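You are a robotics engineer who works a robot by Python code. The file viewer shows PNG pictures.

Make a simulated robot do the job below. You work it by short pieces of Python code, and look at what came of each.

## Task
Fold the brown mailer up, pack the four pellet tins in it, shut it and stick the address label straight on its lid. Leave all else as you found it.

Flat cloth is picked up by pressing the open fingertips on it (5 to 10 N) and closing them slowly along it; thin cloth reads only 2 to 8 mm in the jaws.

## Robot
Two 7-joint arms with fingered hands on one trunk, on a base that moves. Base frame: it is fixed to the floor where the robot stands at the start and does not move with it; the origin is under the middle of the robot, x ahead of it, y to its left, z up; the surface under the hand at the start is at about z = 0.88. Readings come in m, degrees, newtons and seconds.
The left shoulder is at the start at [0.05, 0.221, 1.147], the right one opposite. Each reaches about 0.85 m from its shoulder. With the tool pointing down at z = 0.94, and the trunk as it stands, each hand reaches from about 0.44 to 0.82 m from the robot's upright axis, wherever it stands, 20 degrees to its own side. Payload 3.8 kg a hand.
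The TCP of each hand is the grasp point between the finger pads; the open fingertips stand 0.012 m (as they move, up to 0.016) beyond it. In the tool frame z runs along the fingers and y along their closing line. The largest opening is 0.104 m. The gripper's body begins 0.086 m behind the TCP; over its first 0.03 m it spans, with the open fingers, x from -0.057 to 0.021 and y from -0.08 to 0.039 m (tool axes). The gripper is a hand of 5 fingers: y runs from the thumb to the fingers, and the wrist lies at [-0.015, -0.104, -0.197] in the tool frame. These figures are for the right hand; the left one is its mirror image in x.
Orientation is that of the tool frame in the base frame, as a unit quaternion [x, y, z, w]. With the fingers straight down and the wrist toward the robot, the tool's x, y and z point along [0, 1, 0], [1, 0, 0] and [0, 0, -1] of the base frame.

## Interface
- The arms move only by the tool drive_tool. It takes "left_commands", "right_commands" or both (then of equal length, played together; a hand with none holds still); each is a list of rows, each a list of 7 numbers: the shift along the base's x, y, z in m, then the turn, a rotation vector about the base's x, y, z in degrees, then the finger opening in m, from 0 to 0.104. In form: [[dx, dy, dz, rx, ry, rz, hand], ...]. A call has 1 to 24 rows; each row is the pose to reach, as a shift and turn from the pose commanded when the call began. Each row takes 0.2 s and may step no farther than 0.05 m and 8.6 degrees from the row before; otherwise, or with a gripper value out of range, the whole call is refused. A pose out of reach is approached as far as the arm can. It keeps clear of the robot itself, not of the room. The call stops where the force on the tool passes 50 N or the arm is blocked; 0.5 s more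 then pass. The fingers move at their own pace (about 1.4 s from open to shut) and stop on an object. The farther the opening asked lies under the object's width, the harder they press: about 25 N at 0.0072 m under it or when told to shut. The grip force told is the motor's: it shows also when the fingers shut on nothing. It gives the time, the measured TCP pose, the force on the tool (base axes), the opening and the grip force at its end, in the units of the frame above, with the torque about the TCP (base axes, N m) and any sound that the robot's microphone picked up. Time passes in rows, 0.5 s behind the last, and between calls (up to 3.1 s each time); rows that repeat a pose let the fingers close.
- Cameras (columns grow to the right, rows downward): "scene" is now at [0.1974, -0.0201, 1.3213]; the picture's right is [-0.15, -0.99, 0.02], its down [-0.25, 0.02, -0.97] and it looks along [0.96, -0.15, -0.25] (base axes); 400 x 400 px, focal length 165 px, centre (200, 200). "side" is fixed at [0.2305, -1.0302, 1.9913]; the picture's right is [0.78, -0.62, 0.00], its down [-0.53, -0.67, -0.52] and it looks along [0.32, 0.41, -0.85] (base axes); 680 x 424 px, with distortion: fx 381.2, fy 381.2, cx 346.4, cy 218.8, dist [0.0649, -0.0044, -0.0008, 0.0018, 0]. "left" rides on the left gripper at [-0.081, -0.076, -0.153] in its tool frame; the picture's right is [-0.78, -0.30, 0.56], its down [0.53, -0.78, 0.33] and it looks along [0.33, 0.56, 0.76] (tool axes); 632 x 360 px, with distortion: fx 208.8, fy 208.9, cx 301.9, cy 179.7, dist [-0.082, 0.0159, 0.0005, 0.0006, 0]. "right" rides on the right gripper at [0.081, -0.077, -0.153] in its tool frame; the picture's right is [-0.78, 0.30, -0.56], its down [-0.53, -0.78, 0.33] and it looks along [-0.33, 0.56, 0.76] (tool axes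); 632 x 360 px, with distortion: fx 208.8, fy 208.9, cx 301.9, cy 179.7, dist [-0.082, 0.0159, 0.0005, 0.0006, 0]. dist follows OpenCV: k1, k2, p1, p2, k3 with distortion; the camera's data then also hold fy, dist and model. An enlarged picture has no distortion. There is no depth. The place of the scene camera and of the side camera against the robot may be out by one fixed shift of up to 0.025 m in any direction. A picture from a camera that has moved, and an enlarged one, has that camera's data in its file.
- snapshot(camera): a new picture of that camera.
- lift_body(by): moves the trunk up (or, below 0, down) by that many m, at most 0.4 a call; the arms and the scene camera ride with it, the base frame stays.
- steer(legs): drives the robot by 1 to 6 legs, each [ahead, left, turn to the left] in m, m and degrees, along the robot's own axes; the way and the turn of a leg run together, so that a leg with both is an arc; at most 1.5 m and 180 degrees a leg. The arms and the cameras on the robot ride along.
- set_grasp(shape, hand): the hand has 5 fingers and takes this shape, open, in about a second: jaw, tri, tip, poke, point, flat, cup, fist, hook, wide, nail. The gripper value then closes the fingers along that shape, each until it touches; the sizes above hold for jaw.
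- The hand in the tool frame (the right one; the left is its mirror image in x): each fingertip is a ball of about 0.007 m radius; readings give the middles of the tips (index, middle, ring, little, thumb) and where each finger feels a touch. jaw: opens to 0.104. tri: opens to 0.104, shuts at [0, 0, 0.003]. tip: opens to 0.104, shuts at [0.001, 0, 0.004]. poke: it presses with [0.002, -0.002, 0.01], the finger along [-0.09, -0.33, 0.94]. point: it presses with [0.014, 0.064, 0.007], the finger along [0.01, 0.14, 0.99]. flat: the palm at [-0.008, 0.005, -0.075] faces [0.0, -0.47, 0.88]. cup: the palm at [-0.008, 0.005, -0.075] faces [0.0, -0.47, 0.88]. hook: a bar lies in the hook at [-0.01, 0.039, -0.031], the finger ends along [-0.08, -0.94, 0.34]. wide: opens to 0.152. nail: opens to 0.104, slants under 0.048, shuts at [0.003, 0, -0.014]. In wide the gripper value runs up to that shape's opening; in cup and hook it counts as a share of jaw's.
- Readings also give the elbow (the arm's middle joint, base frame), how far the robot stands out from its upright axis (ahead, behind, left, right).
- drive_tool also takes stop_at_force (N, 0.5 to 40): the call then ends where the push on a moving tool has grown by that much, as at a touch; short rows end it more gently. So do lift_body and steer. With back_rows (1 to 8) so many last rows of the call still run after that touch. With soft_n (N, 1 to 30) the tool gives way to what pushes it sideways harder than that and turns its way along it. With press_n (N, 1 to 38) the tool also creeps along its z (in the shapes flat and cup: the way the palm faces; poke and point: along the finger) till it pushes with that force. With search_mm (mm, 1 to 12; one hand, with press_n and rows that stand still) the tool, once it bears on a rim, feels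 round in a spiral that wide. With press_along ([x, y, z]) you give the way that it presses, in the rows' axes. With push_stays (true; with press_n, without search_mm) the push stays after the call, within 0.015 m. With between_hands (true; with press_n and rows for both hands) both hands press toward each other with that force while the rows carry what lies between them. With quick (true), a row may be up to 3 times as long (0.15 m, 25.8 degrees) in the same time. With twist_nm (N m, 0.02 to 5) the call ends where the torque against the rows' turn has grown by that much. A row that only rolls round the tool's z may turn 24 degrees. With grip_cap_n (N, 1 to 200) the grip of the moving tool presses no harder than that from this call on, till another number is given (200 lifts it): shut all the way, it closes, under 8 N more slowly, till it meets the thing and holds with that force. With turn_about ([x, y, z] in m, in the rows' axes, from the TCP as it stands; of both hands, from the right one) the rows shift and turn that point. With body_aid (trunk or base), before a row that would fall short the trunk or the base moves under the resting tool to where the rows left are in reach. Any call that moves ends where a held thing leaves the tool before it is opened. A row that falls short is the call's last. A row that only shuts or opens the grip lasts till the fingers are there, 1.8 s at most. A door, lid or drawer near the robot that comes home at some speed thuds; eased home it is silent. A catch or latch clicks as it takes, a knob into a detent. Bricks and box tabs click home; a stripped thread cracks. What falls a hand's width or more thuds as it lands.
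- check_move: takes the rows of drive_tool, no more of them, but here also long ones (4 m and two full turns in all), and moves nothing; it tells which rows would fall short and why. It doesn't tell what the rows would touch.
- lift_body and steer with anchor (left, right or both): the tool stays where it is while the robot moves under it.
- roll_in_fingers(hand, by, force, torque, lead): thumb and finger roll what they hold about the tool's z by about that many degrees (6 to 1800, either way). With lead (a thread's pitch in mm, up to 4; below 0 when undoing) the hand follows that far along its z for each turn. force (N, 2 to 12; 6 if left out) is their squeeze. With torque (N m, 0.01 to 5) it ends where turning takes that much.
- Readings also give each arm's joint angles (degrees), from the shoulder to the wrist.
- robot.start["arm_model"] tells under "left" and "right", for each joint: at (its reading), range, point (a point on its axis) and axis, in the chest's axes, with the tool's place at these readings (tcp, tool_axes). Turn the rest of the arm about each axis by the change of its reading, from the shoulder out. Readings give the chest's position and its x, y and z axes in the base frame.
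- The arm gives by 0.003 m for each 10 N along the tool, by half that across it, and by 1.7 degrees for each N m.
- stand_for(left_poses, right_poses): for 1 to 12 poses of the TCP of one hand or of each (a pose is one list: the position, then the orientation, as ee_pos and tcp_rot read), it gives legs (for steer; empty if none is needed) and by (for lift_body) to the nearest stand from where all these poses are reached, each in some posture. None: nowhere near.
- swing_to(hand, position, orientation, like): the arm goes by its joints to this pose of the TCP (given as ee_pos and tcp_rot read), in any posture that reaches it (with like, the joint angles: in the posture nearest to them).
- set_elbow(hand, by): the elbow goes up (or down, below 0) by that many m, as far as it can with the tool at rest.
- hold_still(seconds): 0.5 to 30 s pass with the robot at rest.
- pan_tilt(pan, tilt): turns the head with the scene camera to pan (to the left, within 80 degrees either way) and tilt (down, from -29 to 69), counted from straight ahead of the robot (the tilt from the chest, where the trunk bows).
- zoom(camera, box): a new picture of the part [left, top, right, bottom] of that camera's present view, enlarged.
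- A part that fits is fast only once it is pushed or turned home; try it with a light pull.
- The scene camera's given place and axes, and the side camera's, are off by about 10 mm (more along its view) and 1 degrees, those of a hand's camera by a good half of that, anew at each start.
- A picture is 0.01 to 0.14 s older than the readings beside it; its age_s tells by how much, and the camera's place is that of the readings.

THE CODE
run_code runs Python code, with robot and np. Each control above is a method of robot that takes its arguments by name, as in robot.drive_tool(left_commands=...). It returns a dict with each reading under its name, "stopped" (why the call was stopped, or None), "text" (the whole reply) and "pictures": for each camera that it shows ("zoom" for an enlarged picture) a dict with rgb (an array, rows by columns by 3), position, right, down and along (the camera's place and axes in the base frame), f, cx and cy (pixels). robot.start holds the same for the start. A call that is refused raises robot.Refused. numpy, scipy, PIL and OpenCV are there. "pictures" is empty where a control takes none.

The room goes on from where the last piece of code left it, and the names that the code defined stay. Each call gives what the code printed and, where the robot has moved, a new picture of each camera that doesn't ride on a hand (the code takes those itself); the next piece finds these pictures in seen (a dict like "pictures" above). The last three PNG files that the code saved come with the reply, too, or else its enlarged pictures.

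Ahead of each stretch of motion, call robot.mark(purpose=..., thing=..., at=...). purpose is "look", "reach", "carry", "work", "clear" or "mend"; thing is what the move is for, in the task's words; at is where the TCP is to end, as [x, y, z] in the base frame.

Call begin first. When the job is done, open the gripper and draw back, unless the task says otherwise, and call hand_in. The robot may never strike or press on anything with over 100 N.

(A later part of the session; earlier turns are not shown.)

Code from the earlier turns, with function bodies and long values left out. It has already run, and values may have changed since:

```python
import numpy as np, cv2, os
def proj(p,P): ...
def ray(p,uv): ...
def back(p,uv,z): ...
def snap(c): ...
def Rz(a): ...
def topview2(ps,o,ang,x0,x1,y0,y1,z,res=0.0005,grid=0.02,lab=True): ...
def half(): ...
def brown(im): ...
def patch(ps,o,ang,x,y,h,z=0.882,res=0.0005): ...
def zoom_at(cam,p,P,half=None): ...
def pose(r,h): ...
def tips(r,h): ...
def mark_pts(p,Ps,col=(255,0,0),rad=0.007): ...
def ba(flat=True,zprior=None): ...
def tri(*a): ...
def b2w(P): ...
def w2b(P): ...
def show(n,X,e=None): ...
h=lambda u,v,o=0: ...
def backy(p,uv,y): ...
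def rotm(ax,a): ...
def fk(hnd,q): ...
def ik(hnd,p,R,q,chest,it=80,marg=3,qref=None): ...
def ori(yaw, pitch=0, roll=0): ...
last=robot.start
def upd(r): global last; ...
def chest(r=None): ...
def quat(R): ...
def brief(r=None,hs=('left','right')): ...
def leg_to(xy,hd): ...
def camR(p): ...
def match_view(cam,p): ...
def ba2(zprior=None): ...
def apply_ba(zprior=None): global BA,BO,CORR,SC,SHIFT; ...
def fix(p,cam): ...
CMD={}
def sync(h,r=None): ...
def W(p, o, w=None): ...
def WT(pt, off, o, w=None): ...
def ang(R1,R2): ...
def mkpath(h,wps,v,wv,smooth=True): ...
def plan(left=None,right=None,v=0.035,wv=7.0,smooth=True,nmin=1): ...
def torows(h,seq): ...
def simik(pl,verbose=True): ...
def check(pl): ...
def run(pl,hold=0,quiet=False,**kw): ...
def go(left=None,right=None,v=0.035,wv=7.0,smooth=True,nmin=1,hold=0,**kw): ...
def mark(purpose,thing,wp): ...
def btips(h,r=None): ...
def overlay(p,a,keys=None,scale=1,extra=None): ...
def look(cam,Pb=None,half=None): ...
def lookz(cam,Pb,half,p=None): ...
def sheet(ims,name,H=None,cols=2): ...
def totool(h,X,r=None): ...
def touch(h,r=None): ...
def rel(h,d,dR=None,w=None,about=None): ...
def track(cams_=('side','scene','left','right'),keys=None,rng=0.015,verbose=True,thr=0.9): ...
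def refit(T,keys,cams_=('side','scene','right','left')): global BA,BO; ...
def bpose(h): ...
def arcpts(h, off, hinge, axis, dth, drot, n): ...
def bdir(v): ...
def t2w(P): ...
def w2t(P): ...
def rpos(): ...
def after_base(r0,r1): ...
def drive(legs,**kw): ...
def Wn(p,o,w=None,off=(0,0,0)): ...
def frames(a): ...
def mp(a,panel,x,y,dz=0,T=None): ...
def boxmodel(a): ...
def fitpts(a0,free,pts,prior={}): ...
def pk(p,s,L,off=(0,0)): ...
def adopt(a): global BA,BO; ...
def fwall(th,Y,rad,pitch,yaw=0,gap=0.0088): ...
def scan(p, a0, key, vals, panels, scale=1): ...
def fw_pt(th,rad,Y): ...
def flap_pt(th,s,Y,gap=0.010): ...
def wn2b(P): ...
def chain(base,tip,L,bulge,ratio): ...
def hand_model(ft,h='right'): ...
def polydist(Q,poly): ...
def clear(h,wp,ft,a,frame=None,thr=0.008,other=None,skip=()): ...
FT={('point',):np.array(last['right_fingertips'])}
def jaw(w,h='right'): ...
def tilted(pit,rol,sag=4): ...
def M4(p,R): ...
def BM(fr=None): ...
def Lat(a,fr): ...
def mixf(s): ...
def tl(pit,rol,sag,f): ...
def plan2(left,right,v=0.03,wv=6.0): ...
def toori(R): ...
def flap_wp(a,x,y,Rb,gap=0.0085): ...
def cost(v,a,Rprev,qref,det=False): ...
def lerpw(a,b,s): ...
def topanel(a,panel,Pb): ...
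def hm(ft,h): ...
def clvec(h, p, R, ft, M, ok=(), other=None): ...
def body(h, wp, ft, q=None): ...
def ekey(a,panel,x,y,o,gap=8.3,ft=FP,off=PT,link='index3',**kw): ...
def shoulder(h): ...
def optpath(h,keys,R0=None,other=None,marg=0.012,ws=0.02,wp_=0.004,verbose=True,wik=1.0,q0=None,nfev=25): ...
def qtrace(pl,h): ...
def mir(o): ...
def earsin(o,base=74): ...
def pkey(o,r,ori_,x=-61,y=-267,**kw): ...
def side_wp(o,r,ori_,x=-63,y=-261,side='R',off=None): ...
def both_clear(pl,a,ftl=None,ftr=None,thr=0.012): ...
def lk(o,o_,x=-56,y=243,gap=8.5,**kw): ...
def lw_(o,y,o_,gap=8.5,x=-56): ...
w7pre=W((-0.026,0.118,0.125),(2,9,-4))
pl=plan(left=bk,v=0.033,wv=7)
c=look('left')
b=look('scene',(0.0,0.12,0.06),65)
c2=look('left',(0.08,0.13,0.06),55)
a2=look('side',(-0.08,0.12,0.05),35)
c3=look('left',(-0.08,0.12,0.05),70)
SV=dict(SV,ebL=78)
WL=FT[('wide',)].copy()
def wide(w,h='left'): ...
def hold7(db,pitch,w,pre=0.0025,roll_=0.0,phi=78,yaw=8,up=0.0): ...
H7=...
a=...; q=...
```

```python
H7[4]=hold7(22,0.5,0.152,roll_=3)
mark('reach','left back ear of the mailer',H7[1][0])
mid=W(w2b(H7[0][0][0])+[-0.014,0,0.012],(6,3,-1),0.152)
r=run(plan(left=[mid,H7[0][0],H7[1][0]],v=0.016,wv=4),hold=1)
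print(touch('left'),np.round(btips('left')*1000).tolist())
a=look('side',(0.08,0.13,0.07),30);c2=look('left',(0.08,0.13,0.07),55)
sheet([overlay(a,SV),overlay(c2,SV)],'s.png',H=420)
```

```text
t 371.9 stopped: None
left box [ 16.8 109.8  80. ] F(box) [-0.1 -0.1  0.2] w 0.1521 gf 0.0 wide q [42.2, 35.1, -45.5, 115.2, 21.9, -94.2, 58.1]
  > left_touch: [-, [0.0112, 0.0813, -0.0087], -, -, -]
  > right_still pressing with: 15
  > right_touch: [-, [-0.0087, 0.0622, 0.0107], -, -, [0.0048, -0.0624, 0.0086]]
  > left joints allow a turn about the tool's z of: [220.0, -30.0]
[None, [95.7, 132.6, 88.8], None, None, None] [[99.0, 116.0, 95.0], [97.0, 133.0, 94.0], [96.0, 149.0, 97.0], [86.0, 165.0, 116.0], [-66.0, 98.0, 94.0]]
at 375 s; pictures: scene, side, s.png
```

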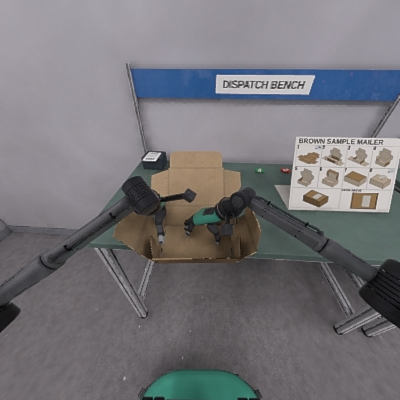

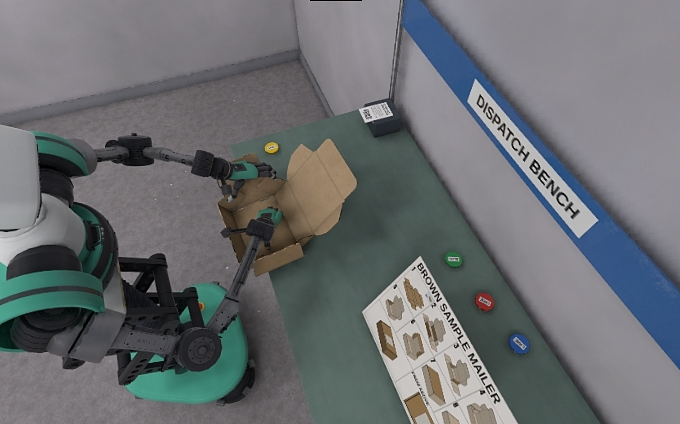

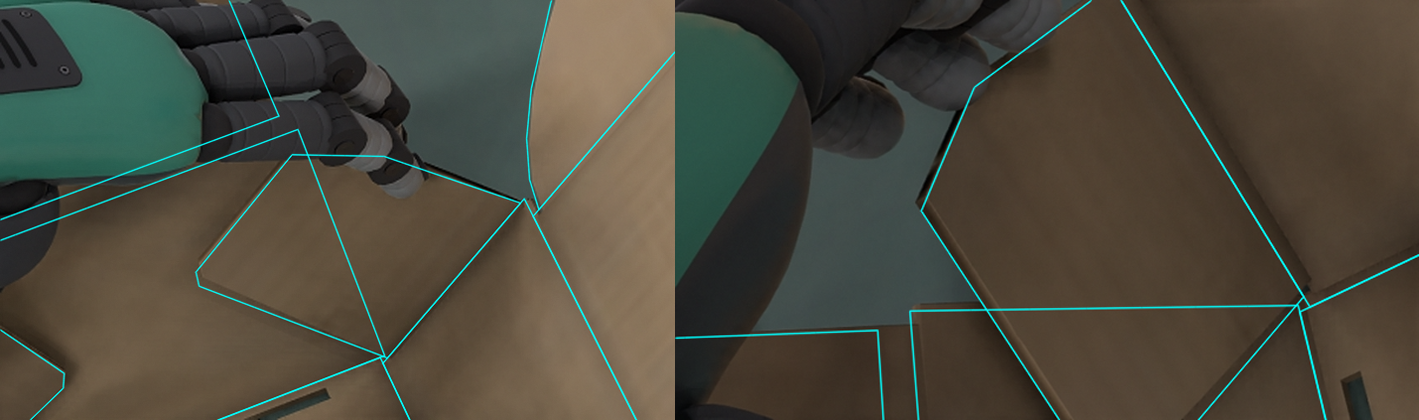

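```python
pre=0.005
H7=[hold7(44,0,0.152,pre),hold7(38,0,0.152,pre,1),hold7(30,0.5,0.152,pre,2),hold7(22,0.5,0.152,pre,3),hold7(13,2.5,0.152,pre,4)]
mark('work','back wall of the mailer, upright',H7[-1][0])
r=run(plan(left=[h[0] for h in H7],v=0.010,wv=3))
print(touch('left'),np.round(btips('left')*1000).tolist())
A=dict(SV,b=77)
a=look('side',(0.0,0.0,0.08),120);c2=look('left',(0.0,0.12,0.06),150)
print(scan(a,A,'b',np.arange(40,92,.5),['l','dL','t']))
sheet([overlay(a,A),overlay(c2,A)],'s.png',H=480)
```

```text
t 377.4 stopped: None
left box [-40.1 110.2  67.1] F(box) [-1.5 -0.3  7.5] w 0.1521 gf 0.0 wide q [34.4, 40.9, -48.0, 128.2, 15.1, -95.3, 65.0]
  > left_touch: [-, [0.0085, 0.0883, -0.0068], -, -, -]
  > right_still pressing with: 15
  > right_touch: [-, [-0.0084, 0.0623, 0.0116], -, -, [0.0047, -0.0625, 0.0089]]
  > left joints allow a turn about the tool's z of: [240.0, -30.0]
[None, [45.5, 131.2, 79.3], None, None, None] [[41.0, 116.0, 87.0], [40.0, 133.0, 86.0], [37.0, 150.0, 89.0], [26.0, 165.0, 108.0], [-124.0, 98.0, 76.0]]
[(82.5, 7.43), (83.0, 7.07), (82.0, 6.76)]
at 380 s; pictures: scene, side, s.png
```

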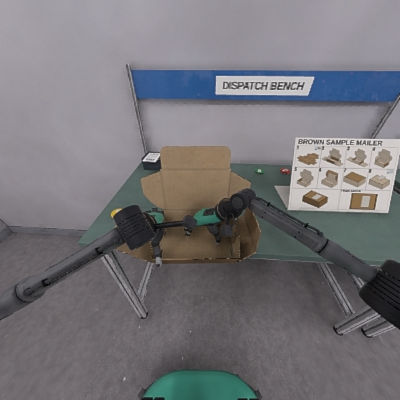

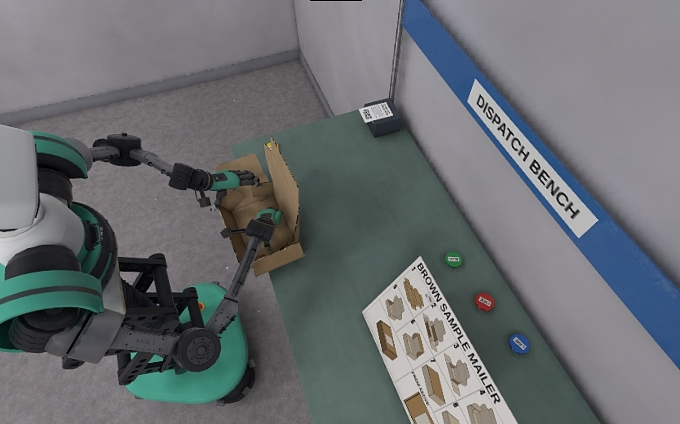

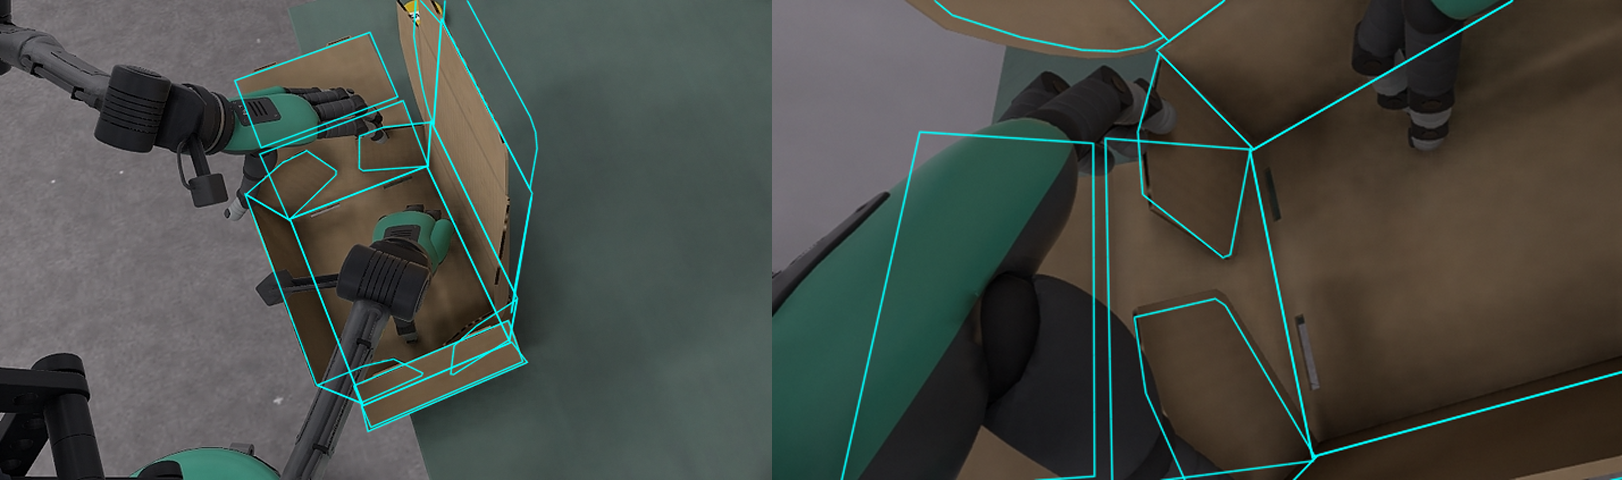

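```python
H7b=[hold7(13,7,0.151,pre,4),hold7(13.5,8,0.134,pre,4)]
mark('work','front wall of the mailer, upright',H7b[-1][0])
r=run(plan(left=[h[0] for h in H7b],v=0.008,wv=2.5,nmin=5),hold=1,grip_cap_n=15)
print(touch('left'),np.round(btips('left')*1000).tolist())
A=dict(SV,b=81,f=84)
a=look('side',(0.0,0.0,0.08),120);a2=look('side',(0.05,-0.14,0.09),45);c2=look('left',(0.03,-0.13,0.09),90);b=look('scene',(0.03,-0.14,0.09),45)
print(scan(a,A,'b',np.arange(70,92,.5),['l','dL','t']),scan(a,A,'f',np.arange(70,92,.5),['f']))
sheet([overlay(a,A),overlay(a2,A),overlay(c2,A),overlay(b,A)],'s.png',H=450)
```

```text
t 382.6 stopped: None
left box [-31.8 111.7  68.5] F(box) [-0.9 -1.7  5.2] w 0.151 gf 4.9 wide q [33.9, 41.4, -49.1, 128.3, 10.8, -93.0, 65.5]
  > left_touch: [-, [0.0099, 0.0861, -0.0057], -, -, [0.0003, -0.066, -0.0164]]
  > right_still pressing with: 15
  > right_touch: [-, [-0.0085, 0.0624, 0.0117], -, -, [0.0043, -0.0614, 0.0074]]
  > left joints allow a turn about the tool's z of: [250.0, -30.0]
[None, [50.7, 133.4, 85.2], None, None, [-98.7, 102.4, 76.4]] [[45.0, 116.0, 91.0], [46.0, 134.0, 92.0], [39.0, 150.0, 91.0], [31.0, 165.0, 111.0], [-114.0, 100.0, 72.0]]
[(70.0, 2.81), (70.5, 2.75), (71.0, 2.16)] [(78.0, 1.57), (76.0, 1.56), (77.5, 1.56)]
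at 387 s; pictures: scene, side, s.png
```

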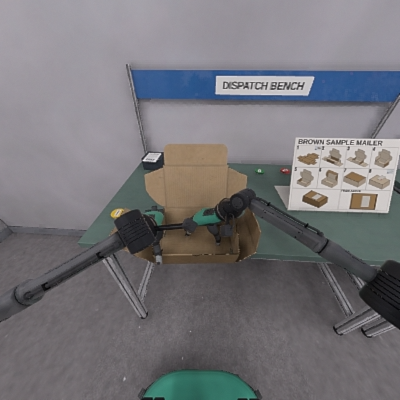

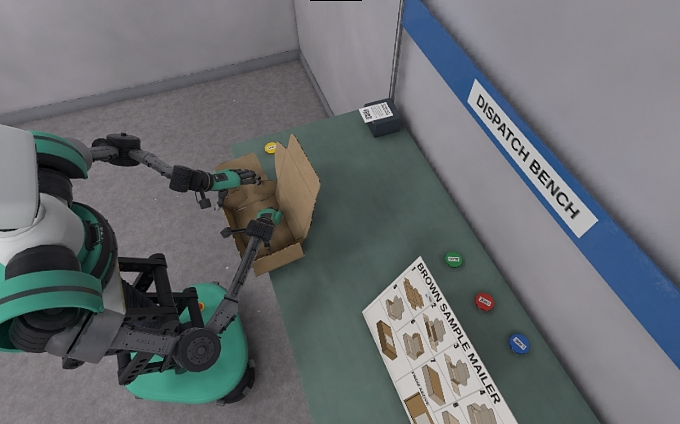

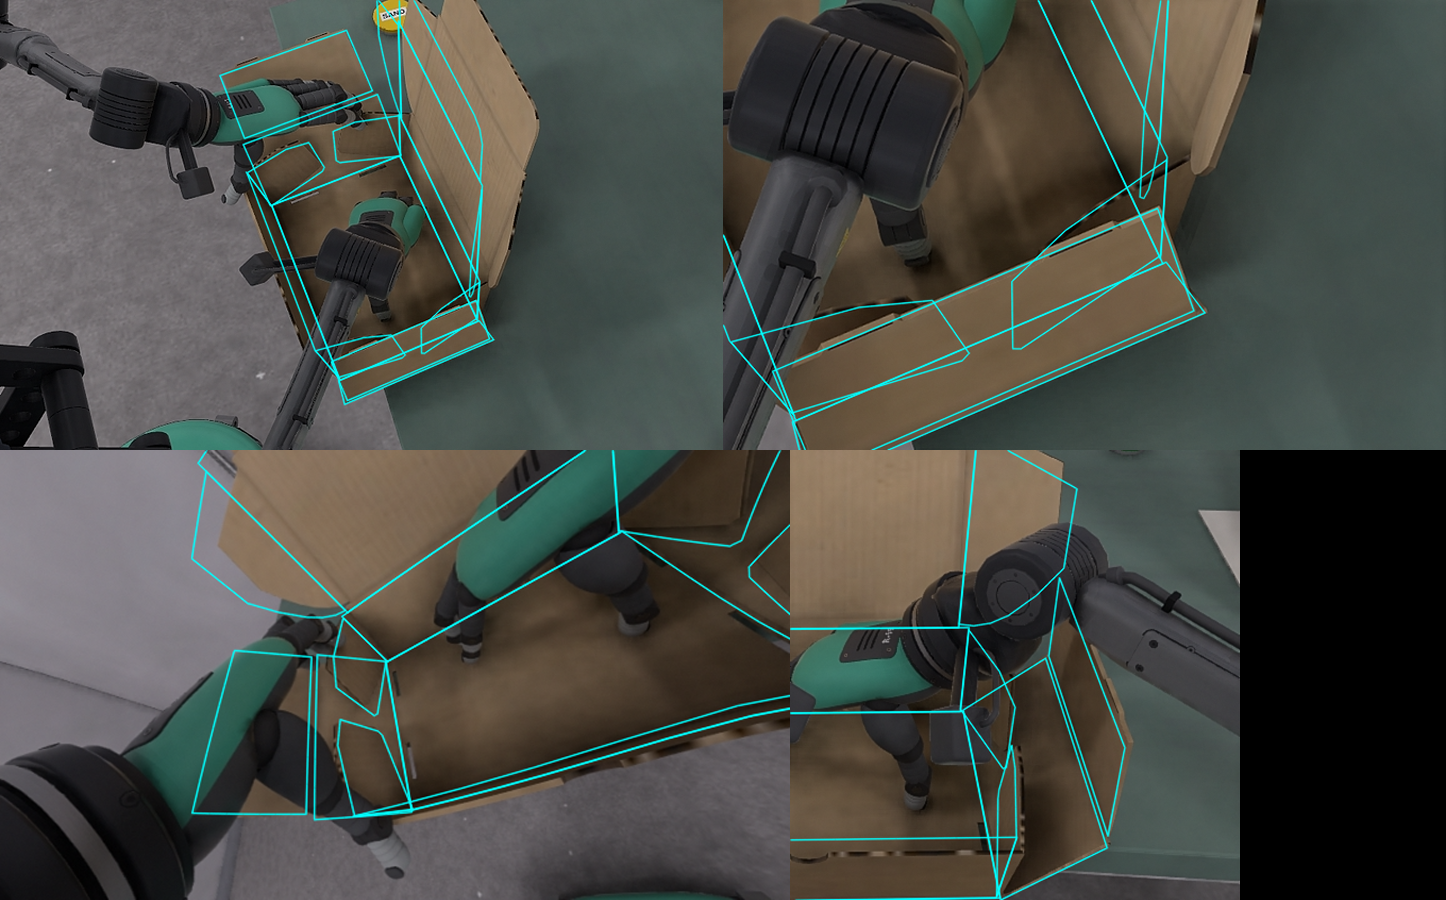

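```python
print(last['left_fingertips'])
r=upd(robot.hold_still(seconds=0.5));brief(hs=('left',));print(last['left_fingertips'])
print(touch('left'),np.round(btips('left')*1000).tolist())
a=look('side',(0.0,0.0,0.08),120);c2=look('left',(0.0,0.12,0.06),150)
print(scan(a,A,'b',np.arange(60,92,.5),['l','dL','t']),scan(a,A,'f',np.arange(70,92,.5),['f']),scan(c2,A,'f',np.arange(70,92,.5),['f']))
```

```text
[[-0.0063, 0.0793, -0.013], [0.011, 0.0823, -0.0126], [0.0279, 0.078, -0.0129], [0.0443, 0.0744, -0.0327], [0.0004, -0.0823, -0.0137]]
t 389.9 stopped: None
left box [-31.9 111.8  68.6] F(box) [-1.5 -0.4  5.9] w 0.151 gf 5.3 wide q [33.9, 41.5, -49.1, 128.4, 10.7, -92.9, 65.6]
  > left_mean force: [-1.58, -0.66, 5.2]
  > left_touch: [-, [0.0106, 0.0863, -0.006], -, -, [0.0003, -0.0658, -0.017]]
  > right_mean force: [-0.79, 1.02, 14.21]
  > right_still pressing with: 15
  > right_touch: [-, [-0.0077, 0.0622, 0.0104], -, -, [0.0041, -0.0618, 0.0083]]
[[-0.0063, 0.0793, -0.013], [0.011, 0.0823, -0.0126], [0.0279, 0.078, -0.0129], [0.0443, 0.0744, -0.0327], [-0.0003, -0.08, -0.0141]]
[None, [50.6, 134.3, 85.6], None, None, [-98.7, 102.5, 77.2]] [[45.0, 116.0, 92.0], [46.0, 134.0, 92.0], [39.0, 150.0, 91.0], [31.0, 165.0, 111.0], [-112.0, 100.0, 72.0]]
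[(69.5, 3.12), (70.0, 2.9), (69.0, 2.81)] [(76.0, 1.58), (76.5, 1.58), (78.0, 1.56)] [(83.0, 2.34), (79.5, 2.15), (82.5, 1.85)]
at 393 s; pictures: scene, side, 983_zoom.png, 985_zoom.png
```

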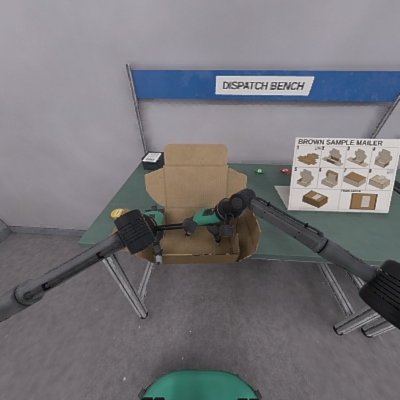

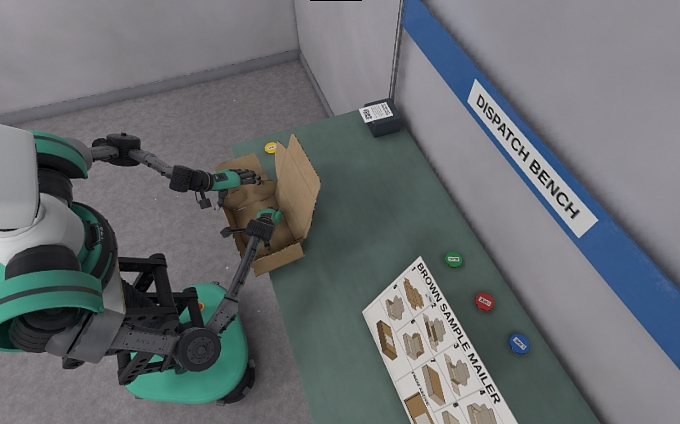

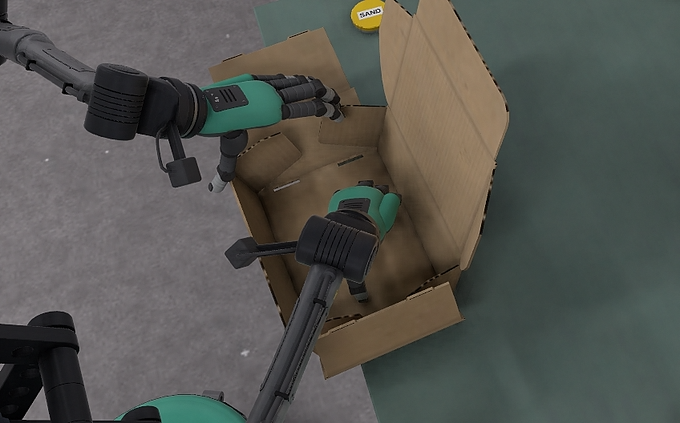

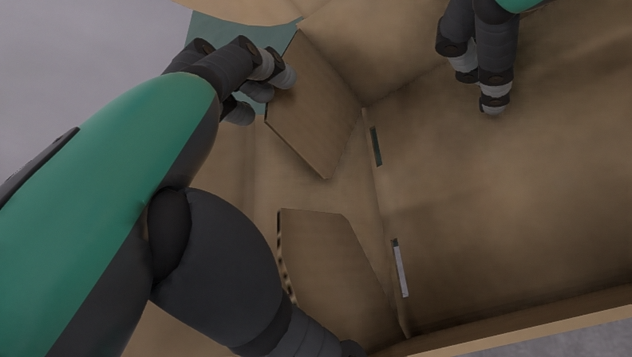

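```python
SV=dict(SV,b=70,f=79,oR=45,iR=50,rR=42,ebR=76,efR=82)
a=look('side',(0.0,-0.16,0.08),50);b=look('scene',(0.0,-0.16,0.08),45);c=look('right',(0.0,-0.16,0.08),200)
sheet([overlay(a,SV),overlay(b,SV),overlay(c,SV)],'s.png',H=420)
def vstate(o,r,side='R',**kw):
    a=dict(SV,**kw);a['o'+side]=o;a['i'+side]=r;a['r'+side]=min(r*0.85,max(90,r-60)) if r<150 else 90
    a['eb'+side]=max(a['eb'+side],earsin(o));a['ef'+side]=max(a['ef'+side],earsin(o));return a
def fpt(o,r,aa,x=-5,side='R',gap=8.3): 
    sg=-1 if side=='R' else 1;return mp(vstate(o,r,side),'i'+side,x,sg*(204.5+aa),-gap)
def tpt(o,h,x=-16,side='R',gap=9):
    sg=-1 if side=='R' else 1;return mp(vstate(o,0,side),'o'+side,x,sg*(121+h),-gap)
def fwp(P,o_,w,h='right'): return WT(P,jaw(w,h)[1],o_,w)
E1=[(45,50,52,24,(80,44,0),0.062),(45,50,52,8.3,(80,44,0),0.062),(58,60,50,8.3,(82,44,0),0.062),(70,68,48,8.3,(84,44,0),0.062),(78,75,46,8.3,(86,44,0),0.062)]
wE1=[fwp(fpt(o,r,aa,gap=g),o_,w) for o,r,aa,g,o_,w in E1]
OLw=('left',CMD['left'],last['left_fingertips'])
for wp,e in zip(wE1,E1): print(np.round(w2b(wp[0]+jaw(wp[2])[[1,4]]@wp[1].T)*1000).tolist(),clear('right',wp,jaw(wp[2]),vstate(e[0],e[1]),thr=0.01,other=OLw))
t1=W((0.008,-0.030,0.085),(71,2,0),0.085);t2=W((-0.004,-0.10,0.165),(74,12,0),0.062);t3=W((-0.016,-0.20,0.158),(78,30,0),0.062)
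pl=plan(right=[t1,t2,t3]+wE1[:1],v=0.035,wv=7)
for p,R,w in pl['right']: print(np.round(w2b(p)*1000),round(w,3),clear('right',[p,R,w],jaw(w),SV,thr=0.015,other=OLw))
qtrace(plan(right=[t1,t2,t3]+wE1),'right')
```

```text
[[-5.0, -198.0, 117.0], [-26.0, -252.0, 65.0]] {}
[[-5.0, -182.0, 116.0], [-26.0, -236.0, 64.0]] {'ring3-iR': 5, 'middle3-iR': 0, 'index2-iR': 4, 'middle2-iR': 3, 'index3-iR': -3}
[[-5.0, -146.0, 122.0], [-24.0, -200.0, 70.0]] {'ring3-iR': 5, 'middle2-iR': 9, 'middle3-iR': 0, 'index3-iR': -2}
[[-5.0, -115.0, 118.0], [-22.0, -170.0, 66.0]] {'ring3-iR': 5, 'middle3-iR': 0, 'index3-iR': -1}
[[-5.0, -96.0, 110.0], [-20.0, -152.0, 58.0]] {'thumb3-oR': 8, 'ring3-iR': 4, 'middle3-iR': 0, 'index3-iR': 0}
[ 11. -24.  46.] 0.096 {}
[  9. -28.  77.] 0.087 {}
[  6. -38. 107.] 0.08 {}
[  2. -58. 138.] 0.073 {}
[ -2. -84. 160.] 0.066 {}
[  -5. -110.  165.] 0.062 {}
[  -9. -146.  164.] 0.062 {'thumb3-iR': 4}
[ -13. -181.  161.] 0.062 {}
[ -17. -203.  156.] 0.062 {}
[ -19. -218.  132.] 0.062 {'middle3-iR': 13, 'index3-iR': 11}
[ -21. -226.   94.] 0.062 {'index3-iR': 13}
right 13 rows worst 0.0001 qmin [ 23  30 -56  84  71 -74 -86] qmax [ 56  56 -19 103 132 -65 -23] end [ 29  40 -28  85 125 -71 -83] maxstep 12.0
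at 397 s; pictures: s.png
```

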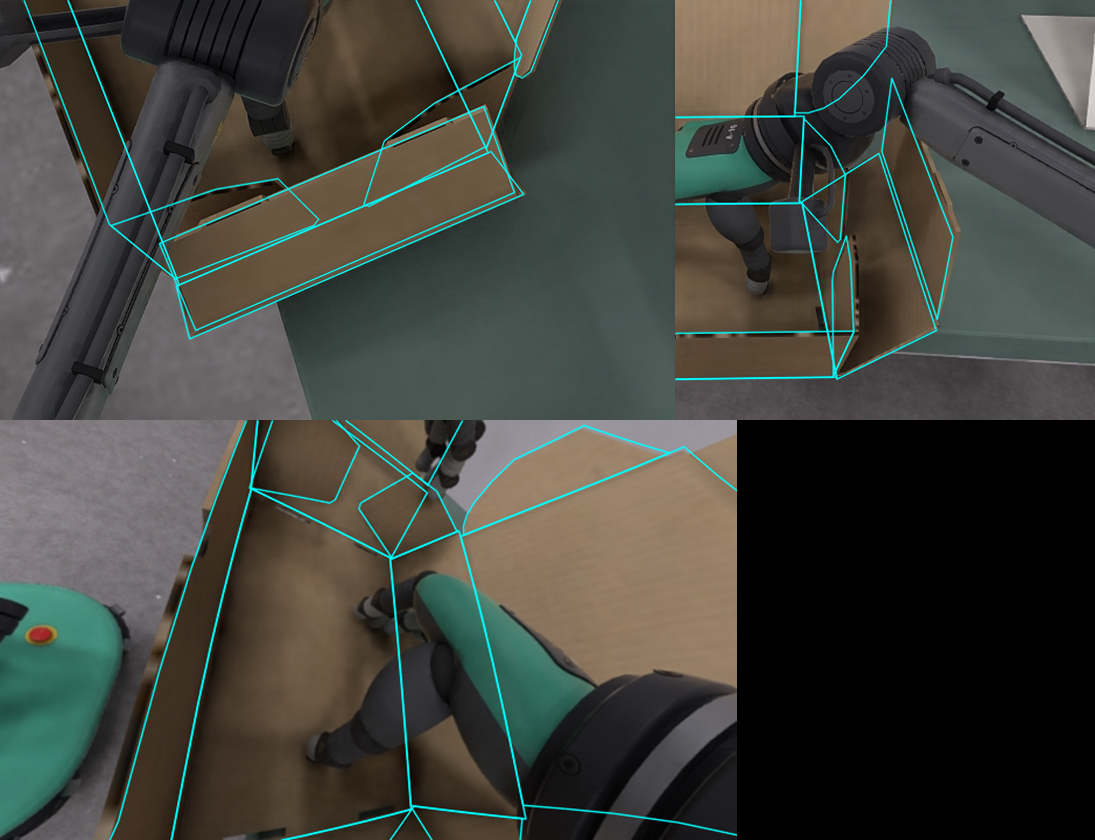

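```python
thumb=np.array(last['left_fingertips'])[4]
wl=rel('left',(0,0,0),dR=(0,0,-4.2),about=thumb)
mark('work','left back ear of the mailer',wl)
r=run(plan(left=[wl],nmin=3),quiet=True)
print(touch('left'),last['left_wrist_force'],last['left_gripper_width'])
t2=W((-0.004,-0.10,0.190),(74,12,0),0.062);t3=W((-0.016,-0.20,0.175),(78,30,0),0.062);t4=fwp(fpt(45,50,66,gap=30),(80,42,0),0.062)
mark('reach','right inner wall of the mailer',t4)
r=run(plan(right=[t1,t2,t3,t4],v=0.038,wv=7))
sync('right');brief(hs=('left',));print(touch('left'))
a=look('side',(0.0,0.0,0.08),120);c=look('right',(0.0,-0.16,0.08),200);c2=look('left',(0.0,0.0,0.03),250)
print(scan(a,SV,'b',np.arange(60,92,.5),['l','dL','t']),scan(a,SV,'f',np.arange(70,92,.5),['f']))
sheet([overlay(a,SV),overlay(c,SV),overlay(c2,SV)],'s.png',H=450)
```

```text
[None, [53.0, 123.1, 87.8], None, None, [-95.7, 101.5, 78.5]] [-1.5, 0.1, 5.7] 0.1504
  resync right [ 0.6 -1.6 -7. ] 1.4
t 402.3 stopped: None
right box [ -20.7 -232.7  102.4] F(box) [-0.2  0.6  0.4] w 0.0609 gf 0.2 jaw q [23.9, 49.4, -16.9, 84.4, 128.0, -76.3, -82.3]
  > left_touch: [-, [0.0121, 0.086, -0.0059], -, -, [0.0017, -0.0622, -0.0172]]
  > right joints allow a turn about the tool's z of: [60.0, -110.0]
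t 402.3 stopped: None
left box [-27.8 107.   71.9] F(box) [-2.7  0.7  6.4] w 0.1479 gf 4.7 wide q [33.9, 42.5, -49.0, 128.7, 12.1, -89.5, 62.9]
  > left_touch: [-, [0.0121, 0.086, -0.0059], -, -, [0.0017, -0.0622, -0.0172]]
  > right joints allow a turn about the tool's z of: [60.0, -110.0]
[None, [55.5, 125.0, 89.6], None, None, [-91.8, 104.2, 80.5]]
[(65.5, 3.38), (66.5, 3.18), (66.0, 2.83)] [(81.0, 2.21), (81.5, 2.2), (80.5, 2.19)]
at 402 s; pictures: scene, side, s.png
```

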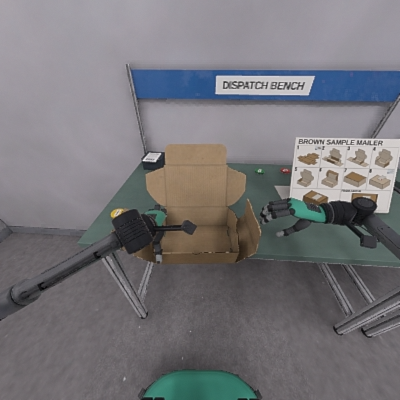

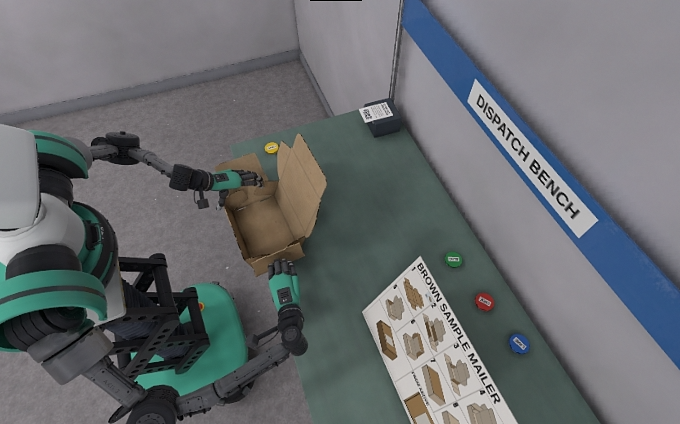

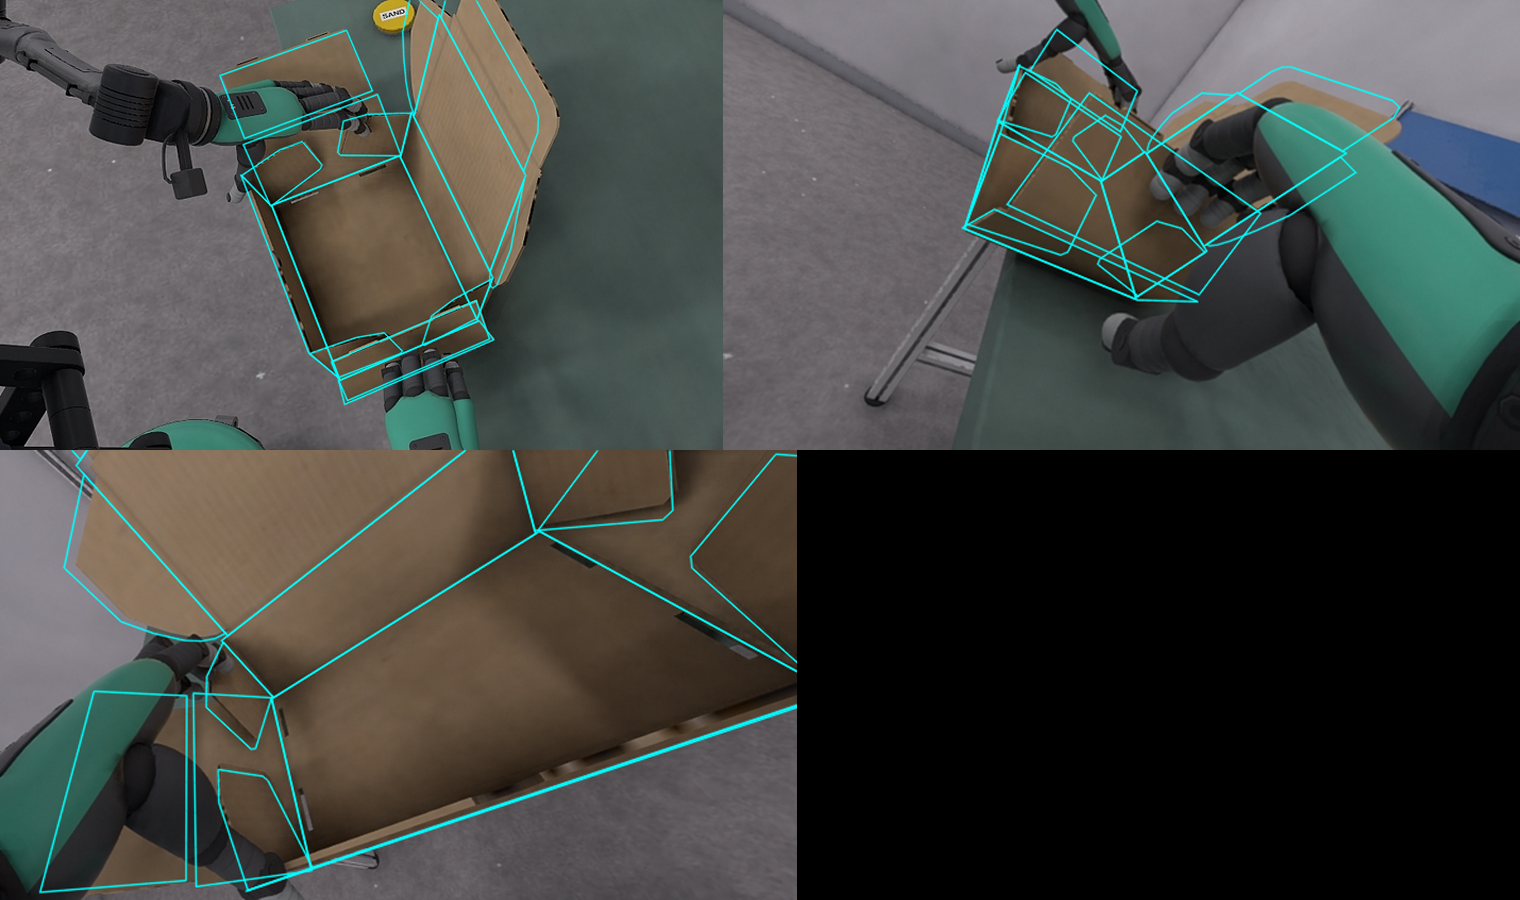

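```python
print(last['left_fingertips'])
SV=dict(SV,b=66,f=81,ebL=88)
E1=[(45,50,55,9,(80,44,0),0.062),(56,58,52,8.3,(82,44,0),0.062),(66,65,49,8.3,(84,44,0),0.062),(73,71,47,8.3,(85,44,0),0.062)]
wE1=[fwp(fpt(o,r,aa,gap=g),o_,w) for o,r,aa,g,o_,w in E1]
mark('work','right side wall of the mailer',wE1[-1])
r=run(plan(right=wE1,v=0.016,wv=4))
print(touch('right'));brief(hs=('left',));print(touch('left'),last['left_fingertips'])
A=vstate(73,71)
a=look('side',(0.0,0.0,0.08),120);c=look('right',(0.0,-0.13,0.07),200);c2=look('left',(0.0,-0.05,0.03),250);b=look('scene',(0.0,-0.12,0.06),50)
print(scan(a,A,'b',np.arange(55,92,.5),['l','dL','t']),scan(a,A,'f',np.arange(70,92,.5),['f']))
sheet([overlay(a,A),overlay(c,A),overlay(c2,A),overlay(b,A)],'s.png',H=450)
```

```text
[[-0.0063, 0.0785, -0.0113], [0.0122, 0.0819, -0.0132], [0.0277, 0.0759, -0.01], [0.0442, 0.0727, -0.0309], [-0.0002, -0.0791, -0.0104]]
t 404.1 stopped: None
right box [ -19.6 -136.7   90.7] F(box) [-0.6 -0.3  1.6] w 0.0626 gf 0.0 jaw q [27.1, 40.4, -24.0, 86.8, 123.8, -71.5, -81.6]
  > left_touch: [-, [0.0119, 0.0861, -0.0065], -, -, [0.0012, -0.0622, -0.0166]]
  > right_touch: [[0.0098, 0.0416, 0.0121], -, -, -, -]
  > right joints allow a turn about the tool's z of: [50.0, -110.0]
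[[-26.0, -97.7, 110.9], None, None, None, None]
t 404.1 stopped: None
left box [-27.9 107.   71.8] F(box) [-0.8  0.   7.2] w 0.1479 gf 4.6 wide q [33.9, 42.5, -49.0, 128.7, 12.1, -89.5, 62.9]
  > left_touch: [-, [0.0119, 0.0861, -0.0065], -, -, [0.0012, -0.0622, -0.0166]]
  > right_touch: [[0.0098, 0.0416, 0.0121], -, -, -, -]
  > right joints allow a turn about the tool's z of: [50.0, -110.0]
[None, [55.4, 124.7, 90.2], None, None, [-91.8, 103.7, 79.7]] [[-0.0063, 0.0785, -0.0113], [0.0122, 0.0819, -0.0132], [0.0277, 0.0759, -0.01], [0.0442, 0.0727, -0.0309], [-0.0002, -0.0791, -0.0104]]
[(65.5, 3.4), (66.5, 3.24), (66.0, 2.87)] [(81.0, 2.06), (81.5, 2.04), (80.5, 2.03)]
at 404 s; pictures: scene, side, s.png
```

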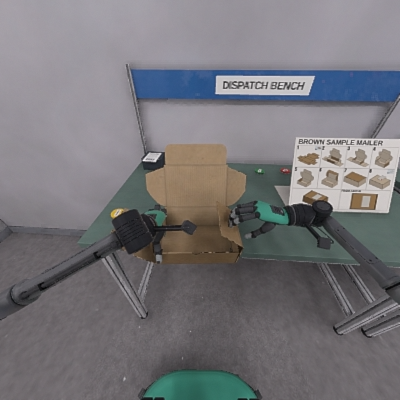

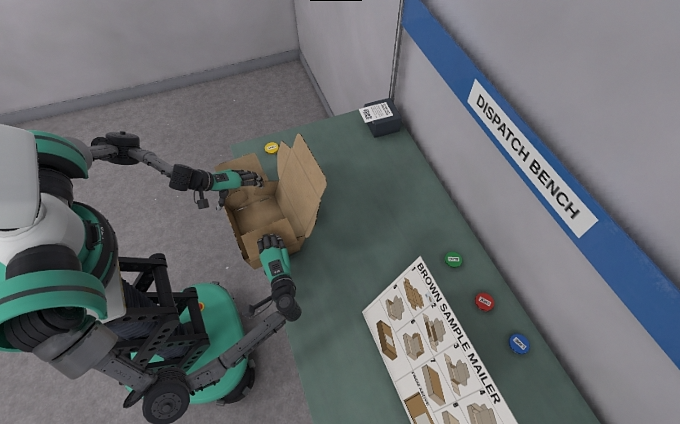

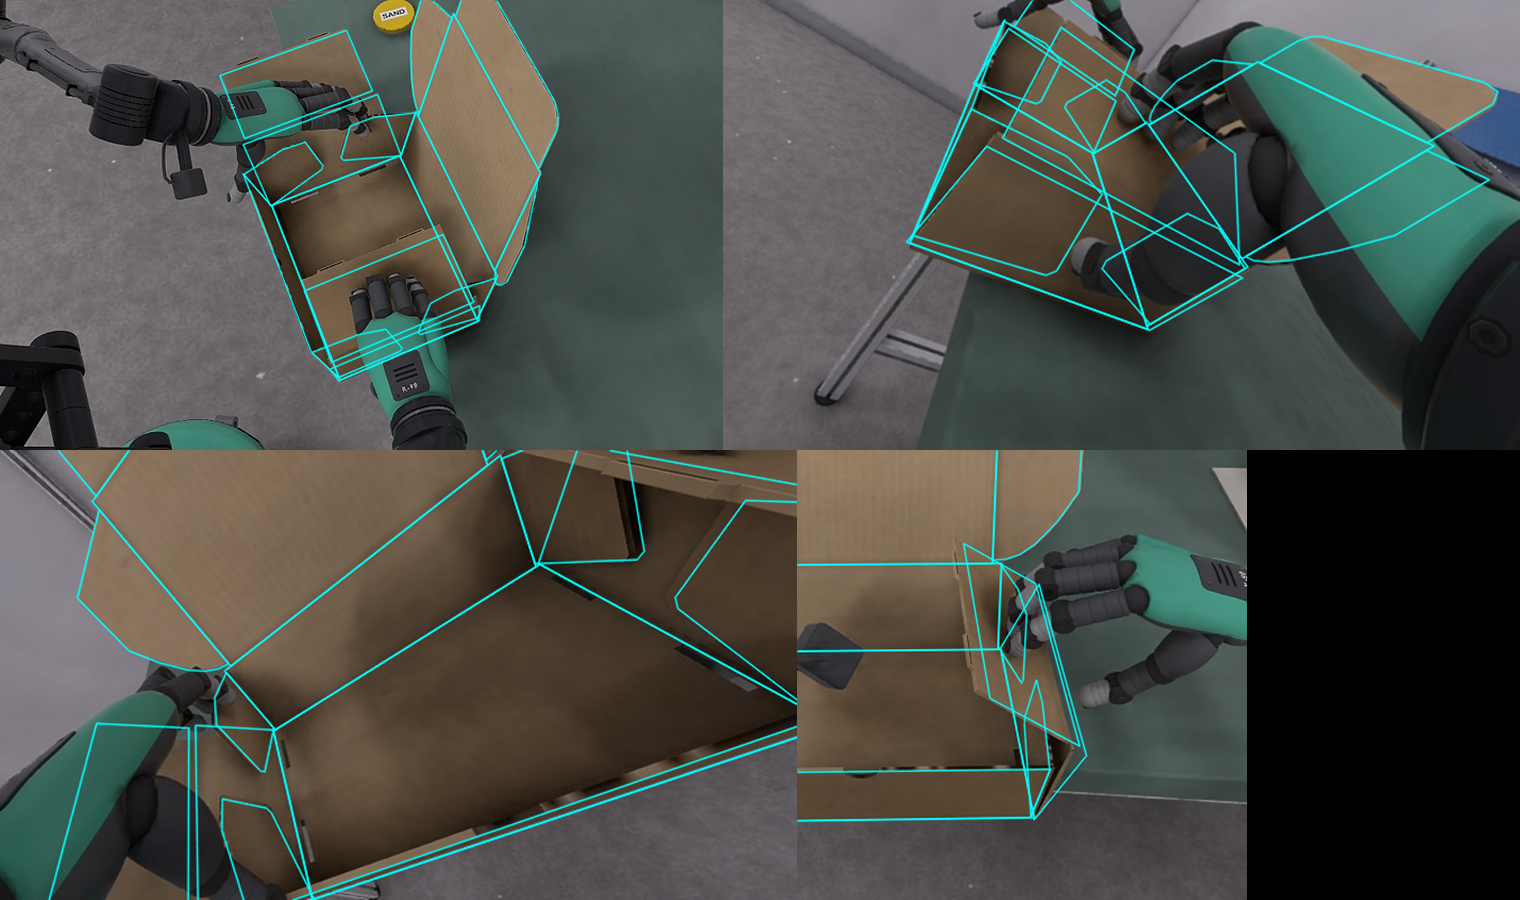

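```python
print(np.round(btips('left')*1000,1).tolist(),np.round(bpose('left')[0]*1000,1),toori(bpose('left')[1]))
wl=rel('left',(-0.009,0,0.004),w=0.124)
mark('work','front and back walls of the mailer, upright',wl)
CMD['left'][2]=0.134
r=run(plan(left=[wl],nmin=7),hold=2)
print(touch('left'),last['left_fingertips'],np.round(btips('left')*1000,1).tolist())
A=vstate(77,69)
a=look('side',(0.0,0.0,0.08),120);c2=look('left',(0.0,0.0,0.03),300)
print(scan(a,A,'b',np.arange(55,95,.5),['l','dL','t']),scan(a,A,'f',np.arange(70,92,.5),['f']))
A['b']=scan(a,A,'b',np.arange(55,95,.5),['l','dL','t'])[0][0]
sheet([overlay(a,A),overlay(c2,A)],'s.png',H=480)
```

```text
[[48.5, 106.0, 93.9], [50.3, 124.6, 96.3], [43.7, 139.7, 92.4], [36.5, 155.7, 112.7], [-107.5, 101.2, 71.2]] [-30.2 105.9  66.9] [3.8 8.  0. ]
t 406.4 stopped: None
left box [-36.4 105.4  71.5] F(box) [-0.5  0.2  2.3] w 0.1432 gf 6.6 wide q [33.2, 43.1, -49.1, 130.4, 11.6, -90.4, 63.5]
  > left_mean force: [-0.48, 0.1, 1.85]
  > left_touch: [-, [0.0112, 0.0827, -0.0029], -, -, -]
  > right_mean force: [0.09, -0.58, 0.47]
  > right_touch: [-, [-0.0077, 0.0367, 0.0114], -, -, -]
  > left joints allow a turn about the tool's z of: [240.0, -30.0]
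[None, [44.1, 122.5, 85.7], None, None, None] [[-0.0051, 0.0753, -0.009], [0.0107, 0.0781, -0.0103], [0.0284, 0.0744, -0.0089], [0.0433, 0.0687, -0.0285], [0.0005, -0.074, -0.0068]] [[37.2, 105.6, 90.6], [38.6, 121.5, 92.4], [33.9, 138.9, 90.6], [24.5, 153.1, 109.3], [-110.5, 100.5, 68.3]]
[(71.0, 3.2), (71.5, 3.1), (70.5, 2.73)] [(79.5, 1.93), (79.0, 1.92), (78.5, 1.85)]
at 406 s; pictures: scene, side, s.png
```

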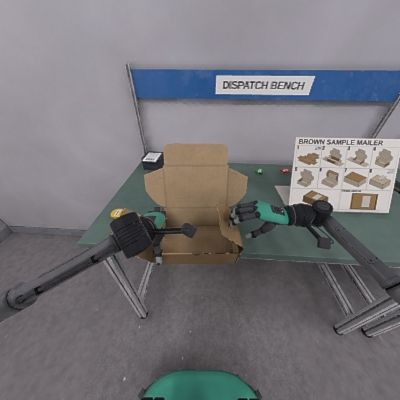

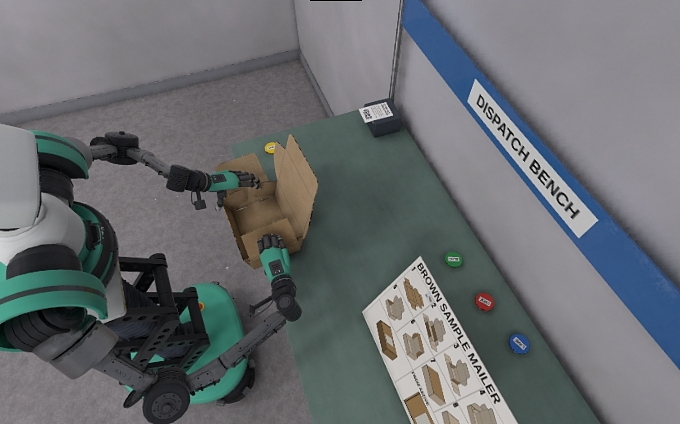

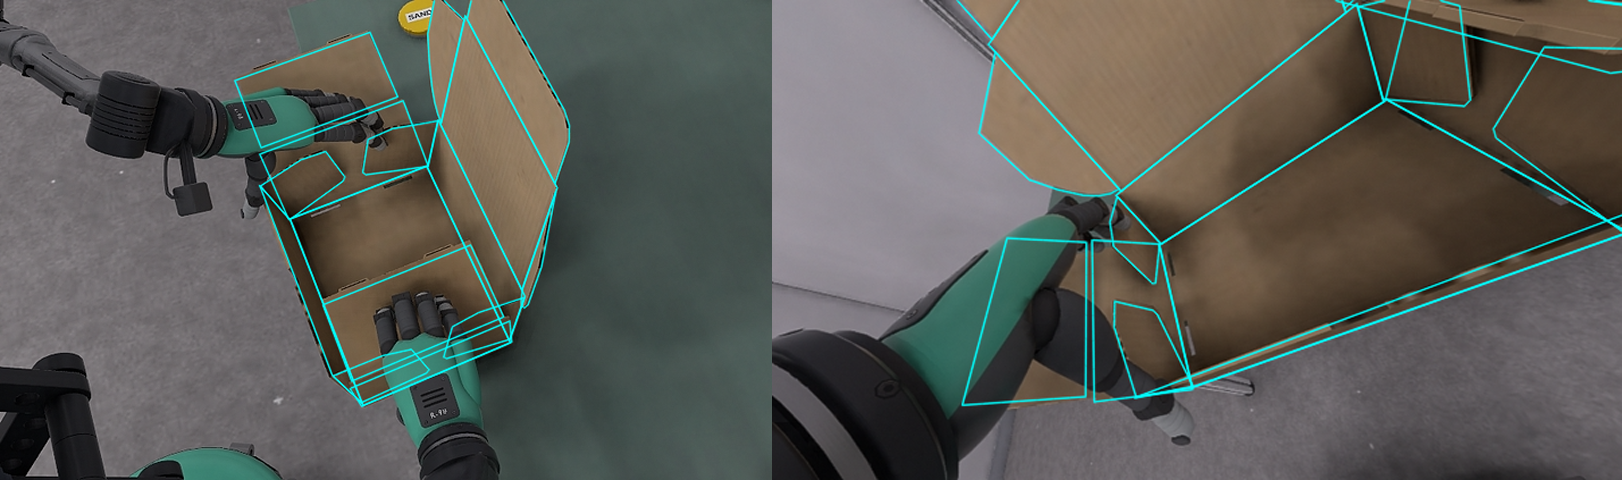

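```python
r=upd(robot.hold_still(seconds=0.5));brief(hs=('left',))
print(touch('left'),last['left_fingertips'],np.round(btips('left')*1000,1).tolist())
a=look('side',(0.0,0.0,0.08),120)
print(scan(a,A,'b',np.arange(55,95,.5),['l','dL','t']),scan(a,A,'f',np.arange(70,92,.5),['f']))
A['b']=scan(a,A,'b',np.arange(55,95,.5),['l','dL','t'])[0][0]
c2=look('left',(0.04,0.12,0.06),70);a2=look('side',(0.04,0.12,0.06),35)
sheet([overlay(a2,A),overlay(c2,A)],'s.png',H=420)
```

```text
t 406.9 stopped: None
left box [-36.4 105.3  71.7] F(box) [-0.8 -0.1  2.4] w 0.1391 gf 7.8 wide q [33.2, 43.1, -49.1, 130.4, 11.5, -90.4, 63.5]
  > left_mean force: [-0.15, 0.23, 2.63]
  > left_touch: [-, [0.0116, 0.0821, -0.0019], -, -, [0.0012, -0.0561, -0.0148]]
  > right_mean force: [0.09, -0.66, 0.44]
  > right_touch: [-, [-0.0073, 0.0375, 0.0121], -, -, -]
[None, [43.6, 122.8, 85.1], None, None, [-93.9, 102.3, 78.6]] [[-0.0057, 0.0733, -0.0076], [0.0115, 0.0781, -0.0093], [0.0264, 0.0727, -0.0081], [0.0444, 0.0688, -0.0281], [-0.0009, -0.0692, -0.0044]] [[35.4, 104.8, 89.5], [38.6, 122.3, 91.9], [32.4, 136.8, 90.0], [24.4, 154.2, 109.3], [-105.3, 99.4, 66.4]]
[(72.0, 3.32), (71.0, 3.25), (71.5, 3.03)] [(79.0, 1.97), (79.5, 1.96), (78.5, 1.89)]
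at 407 s; pictures: scene, side, s.png
```

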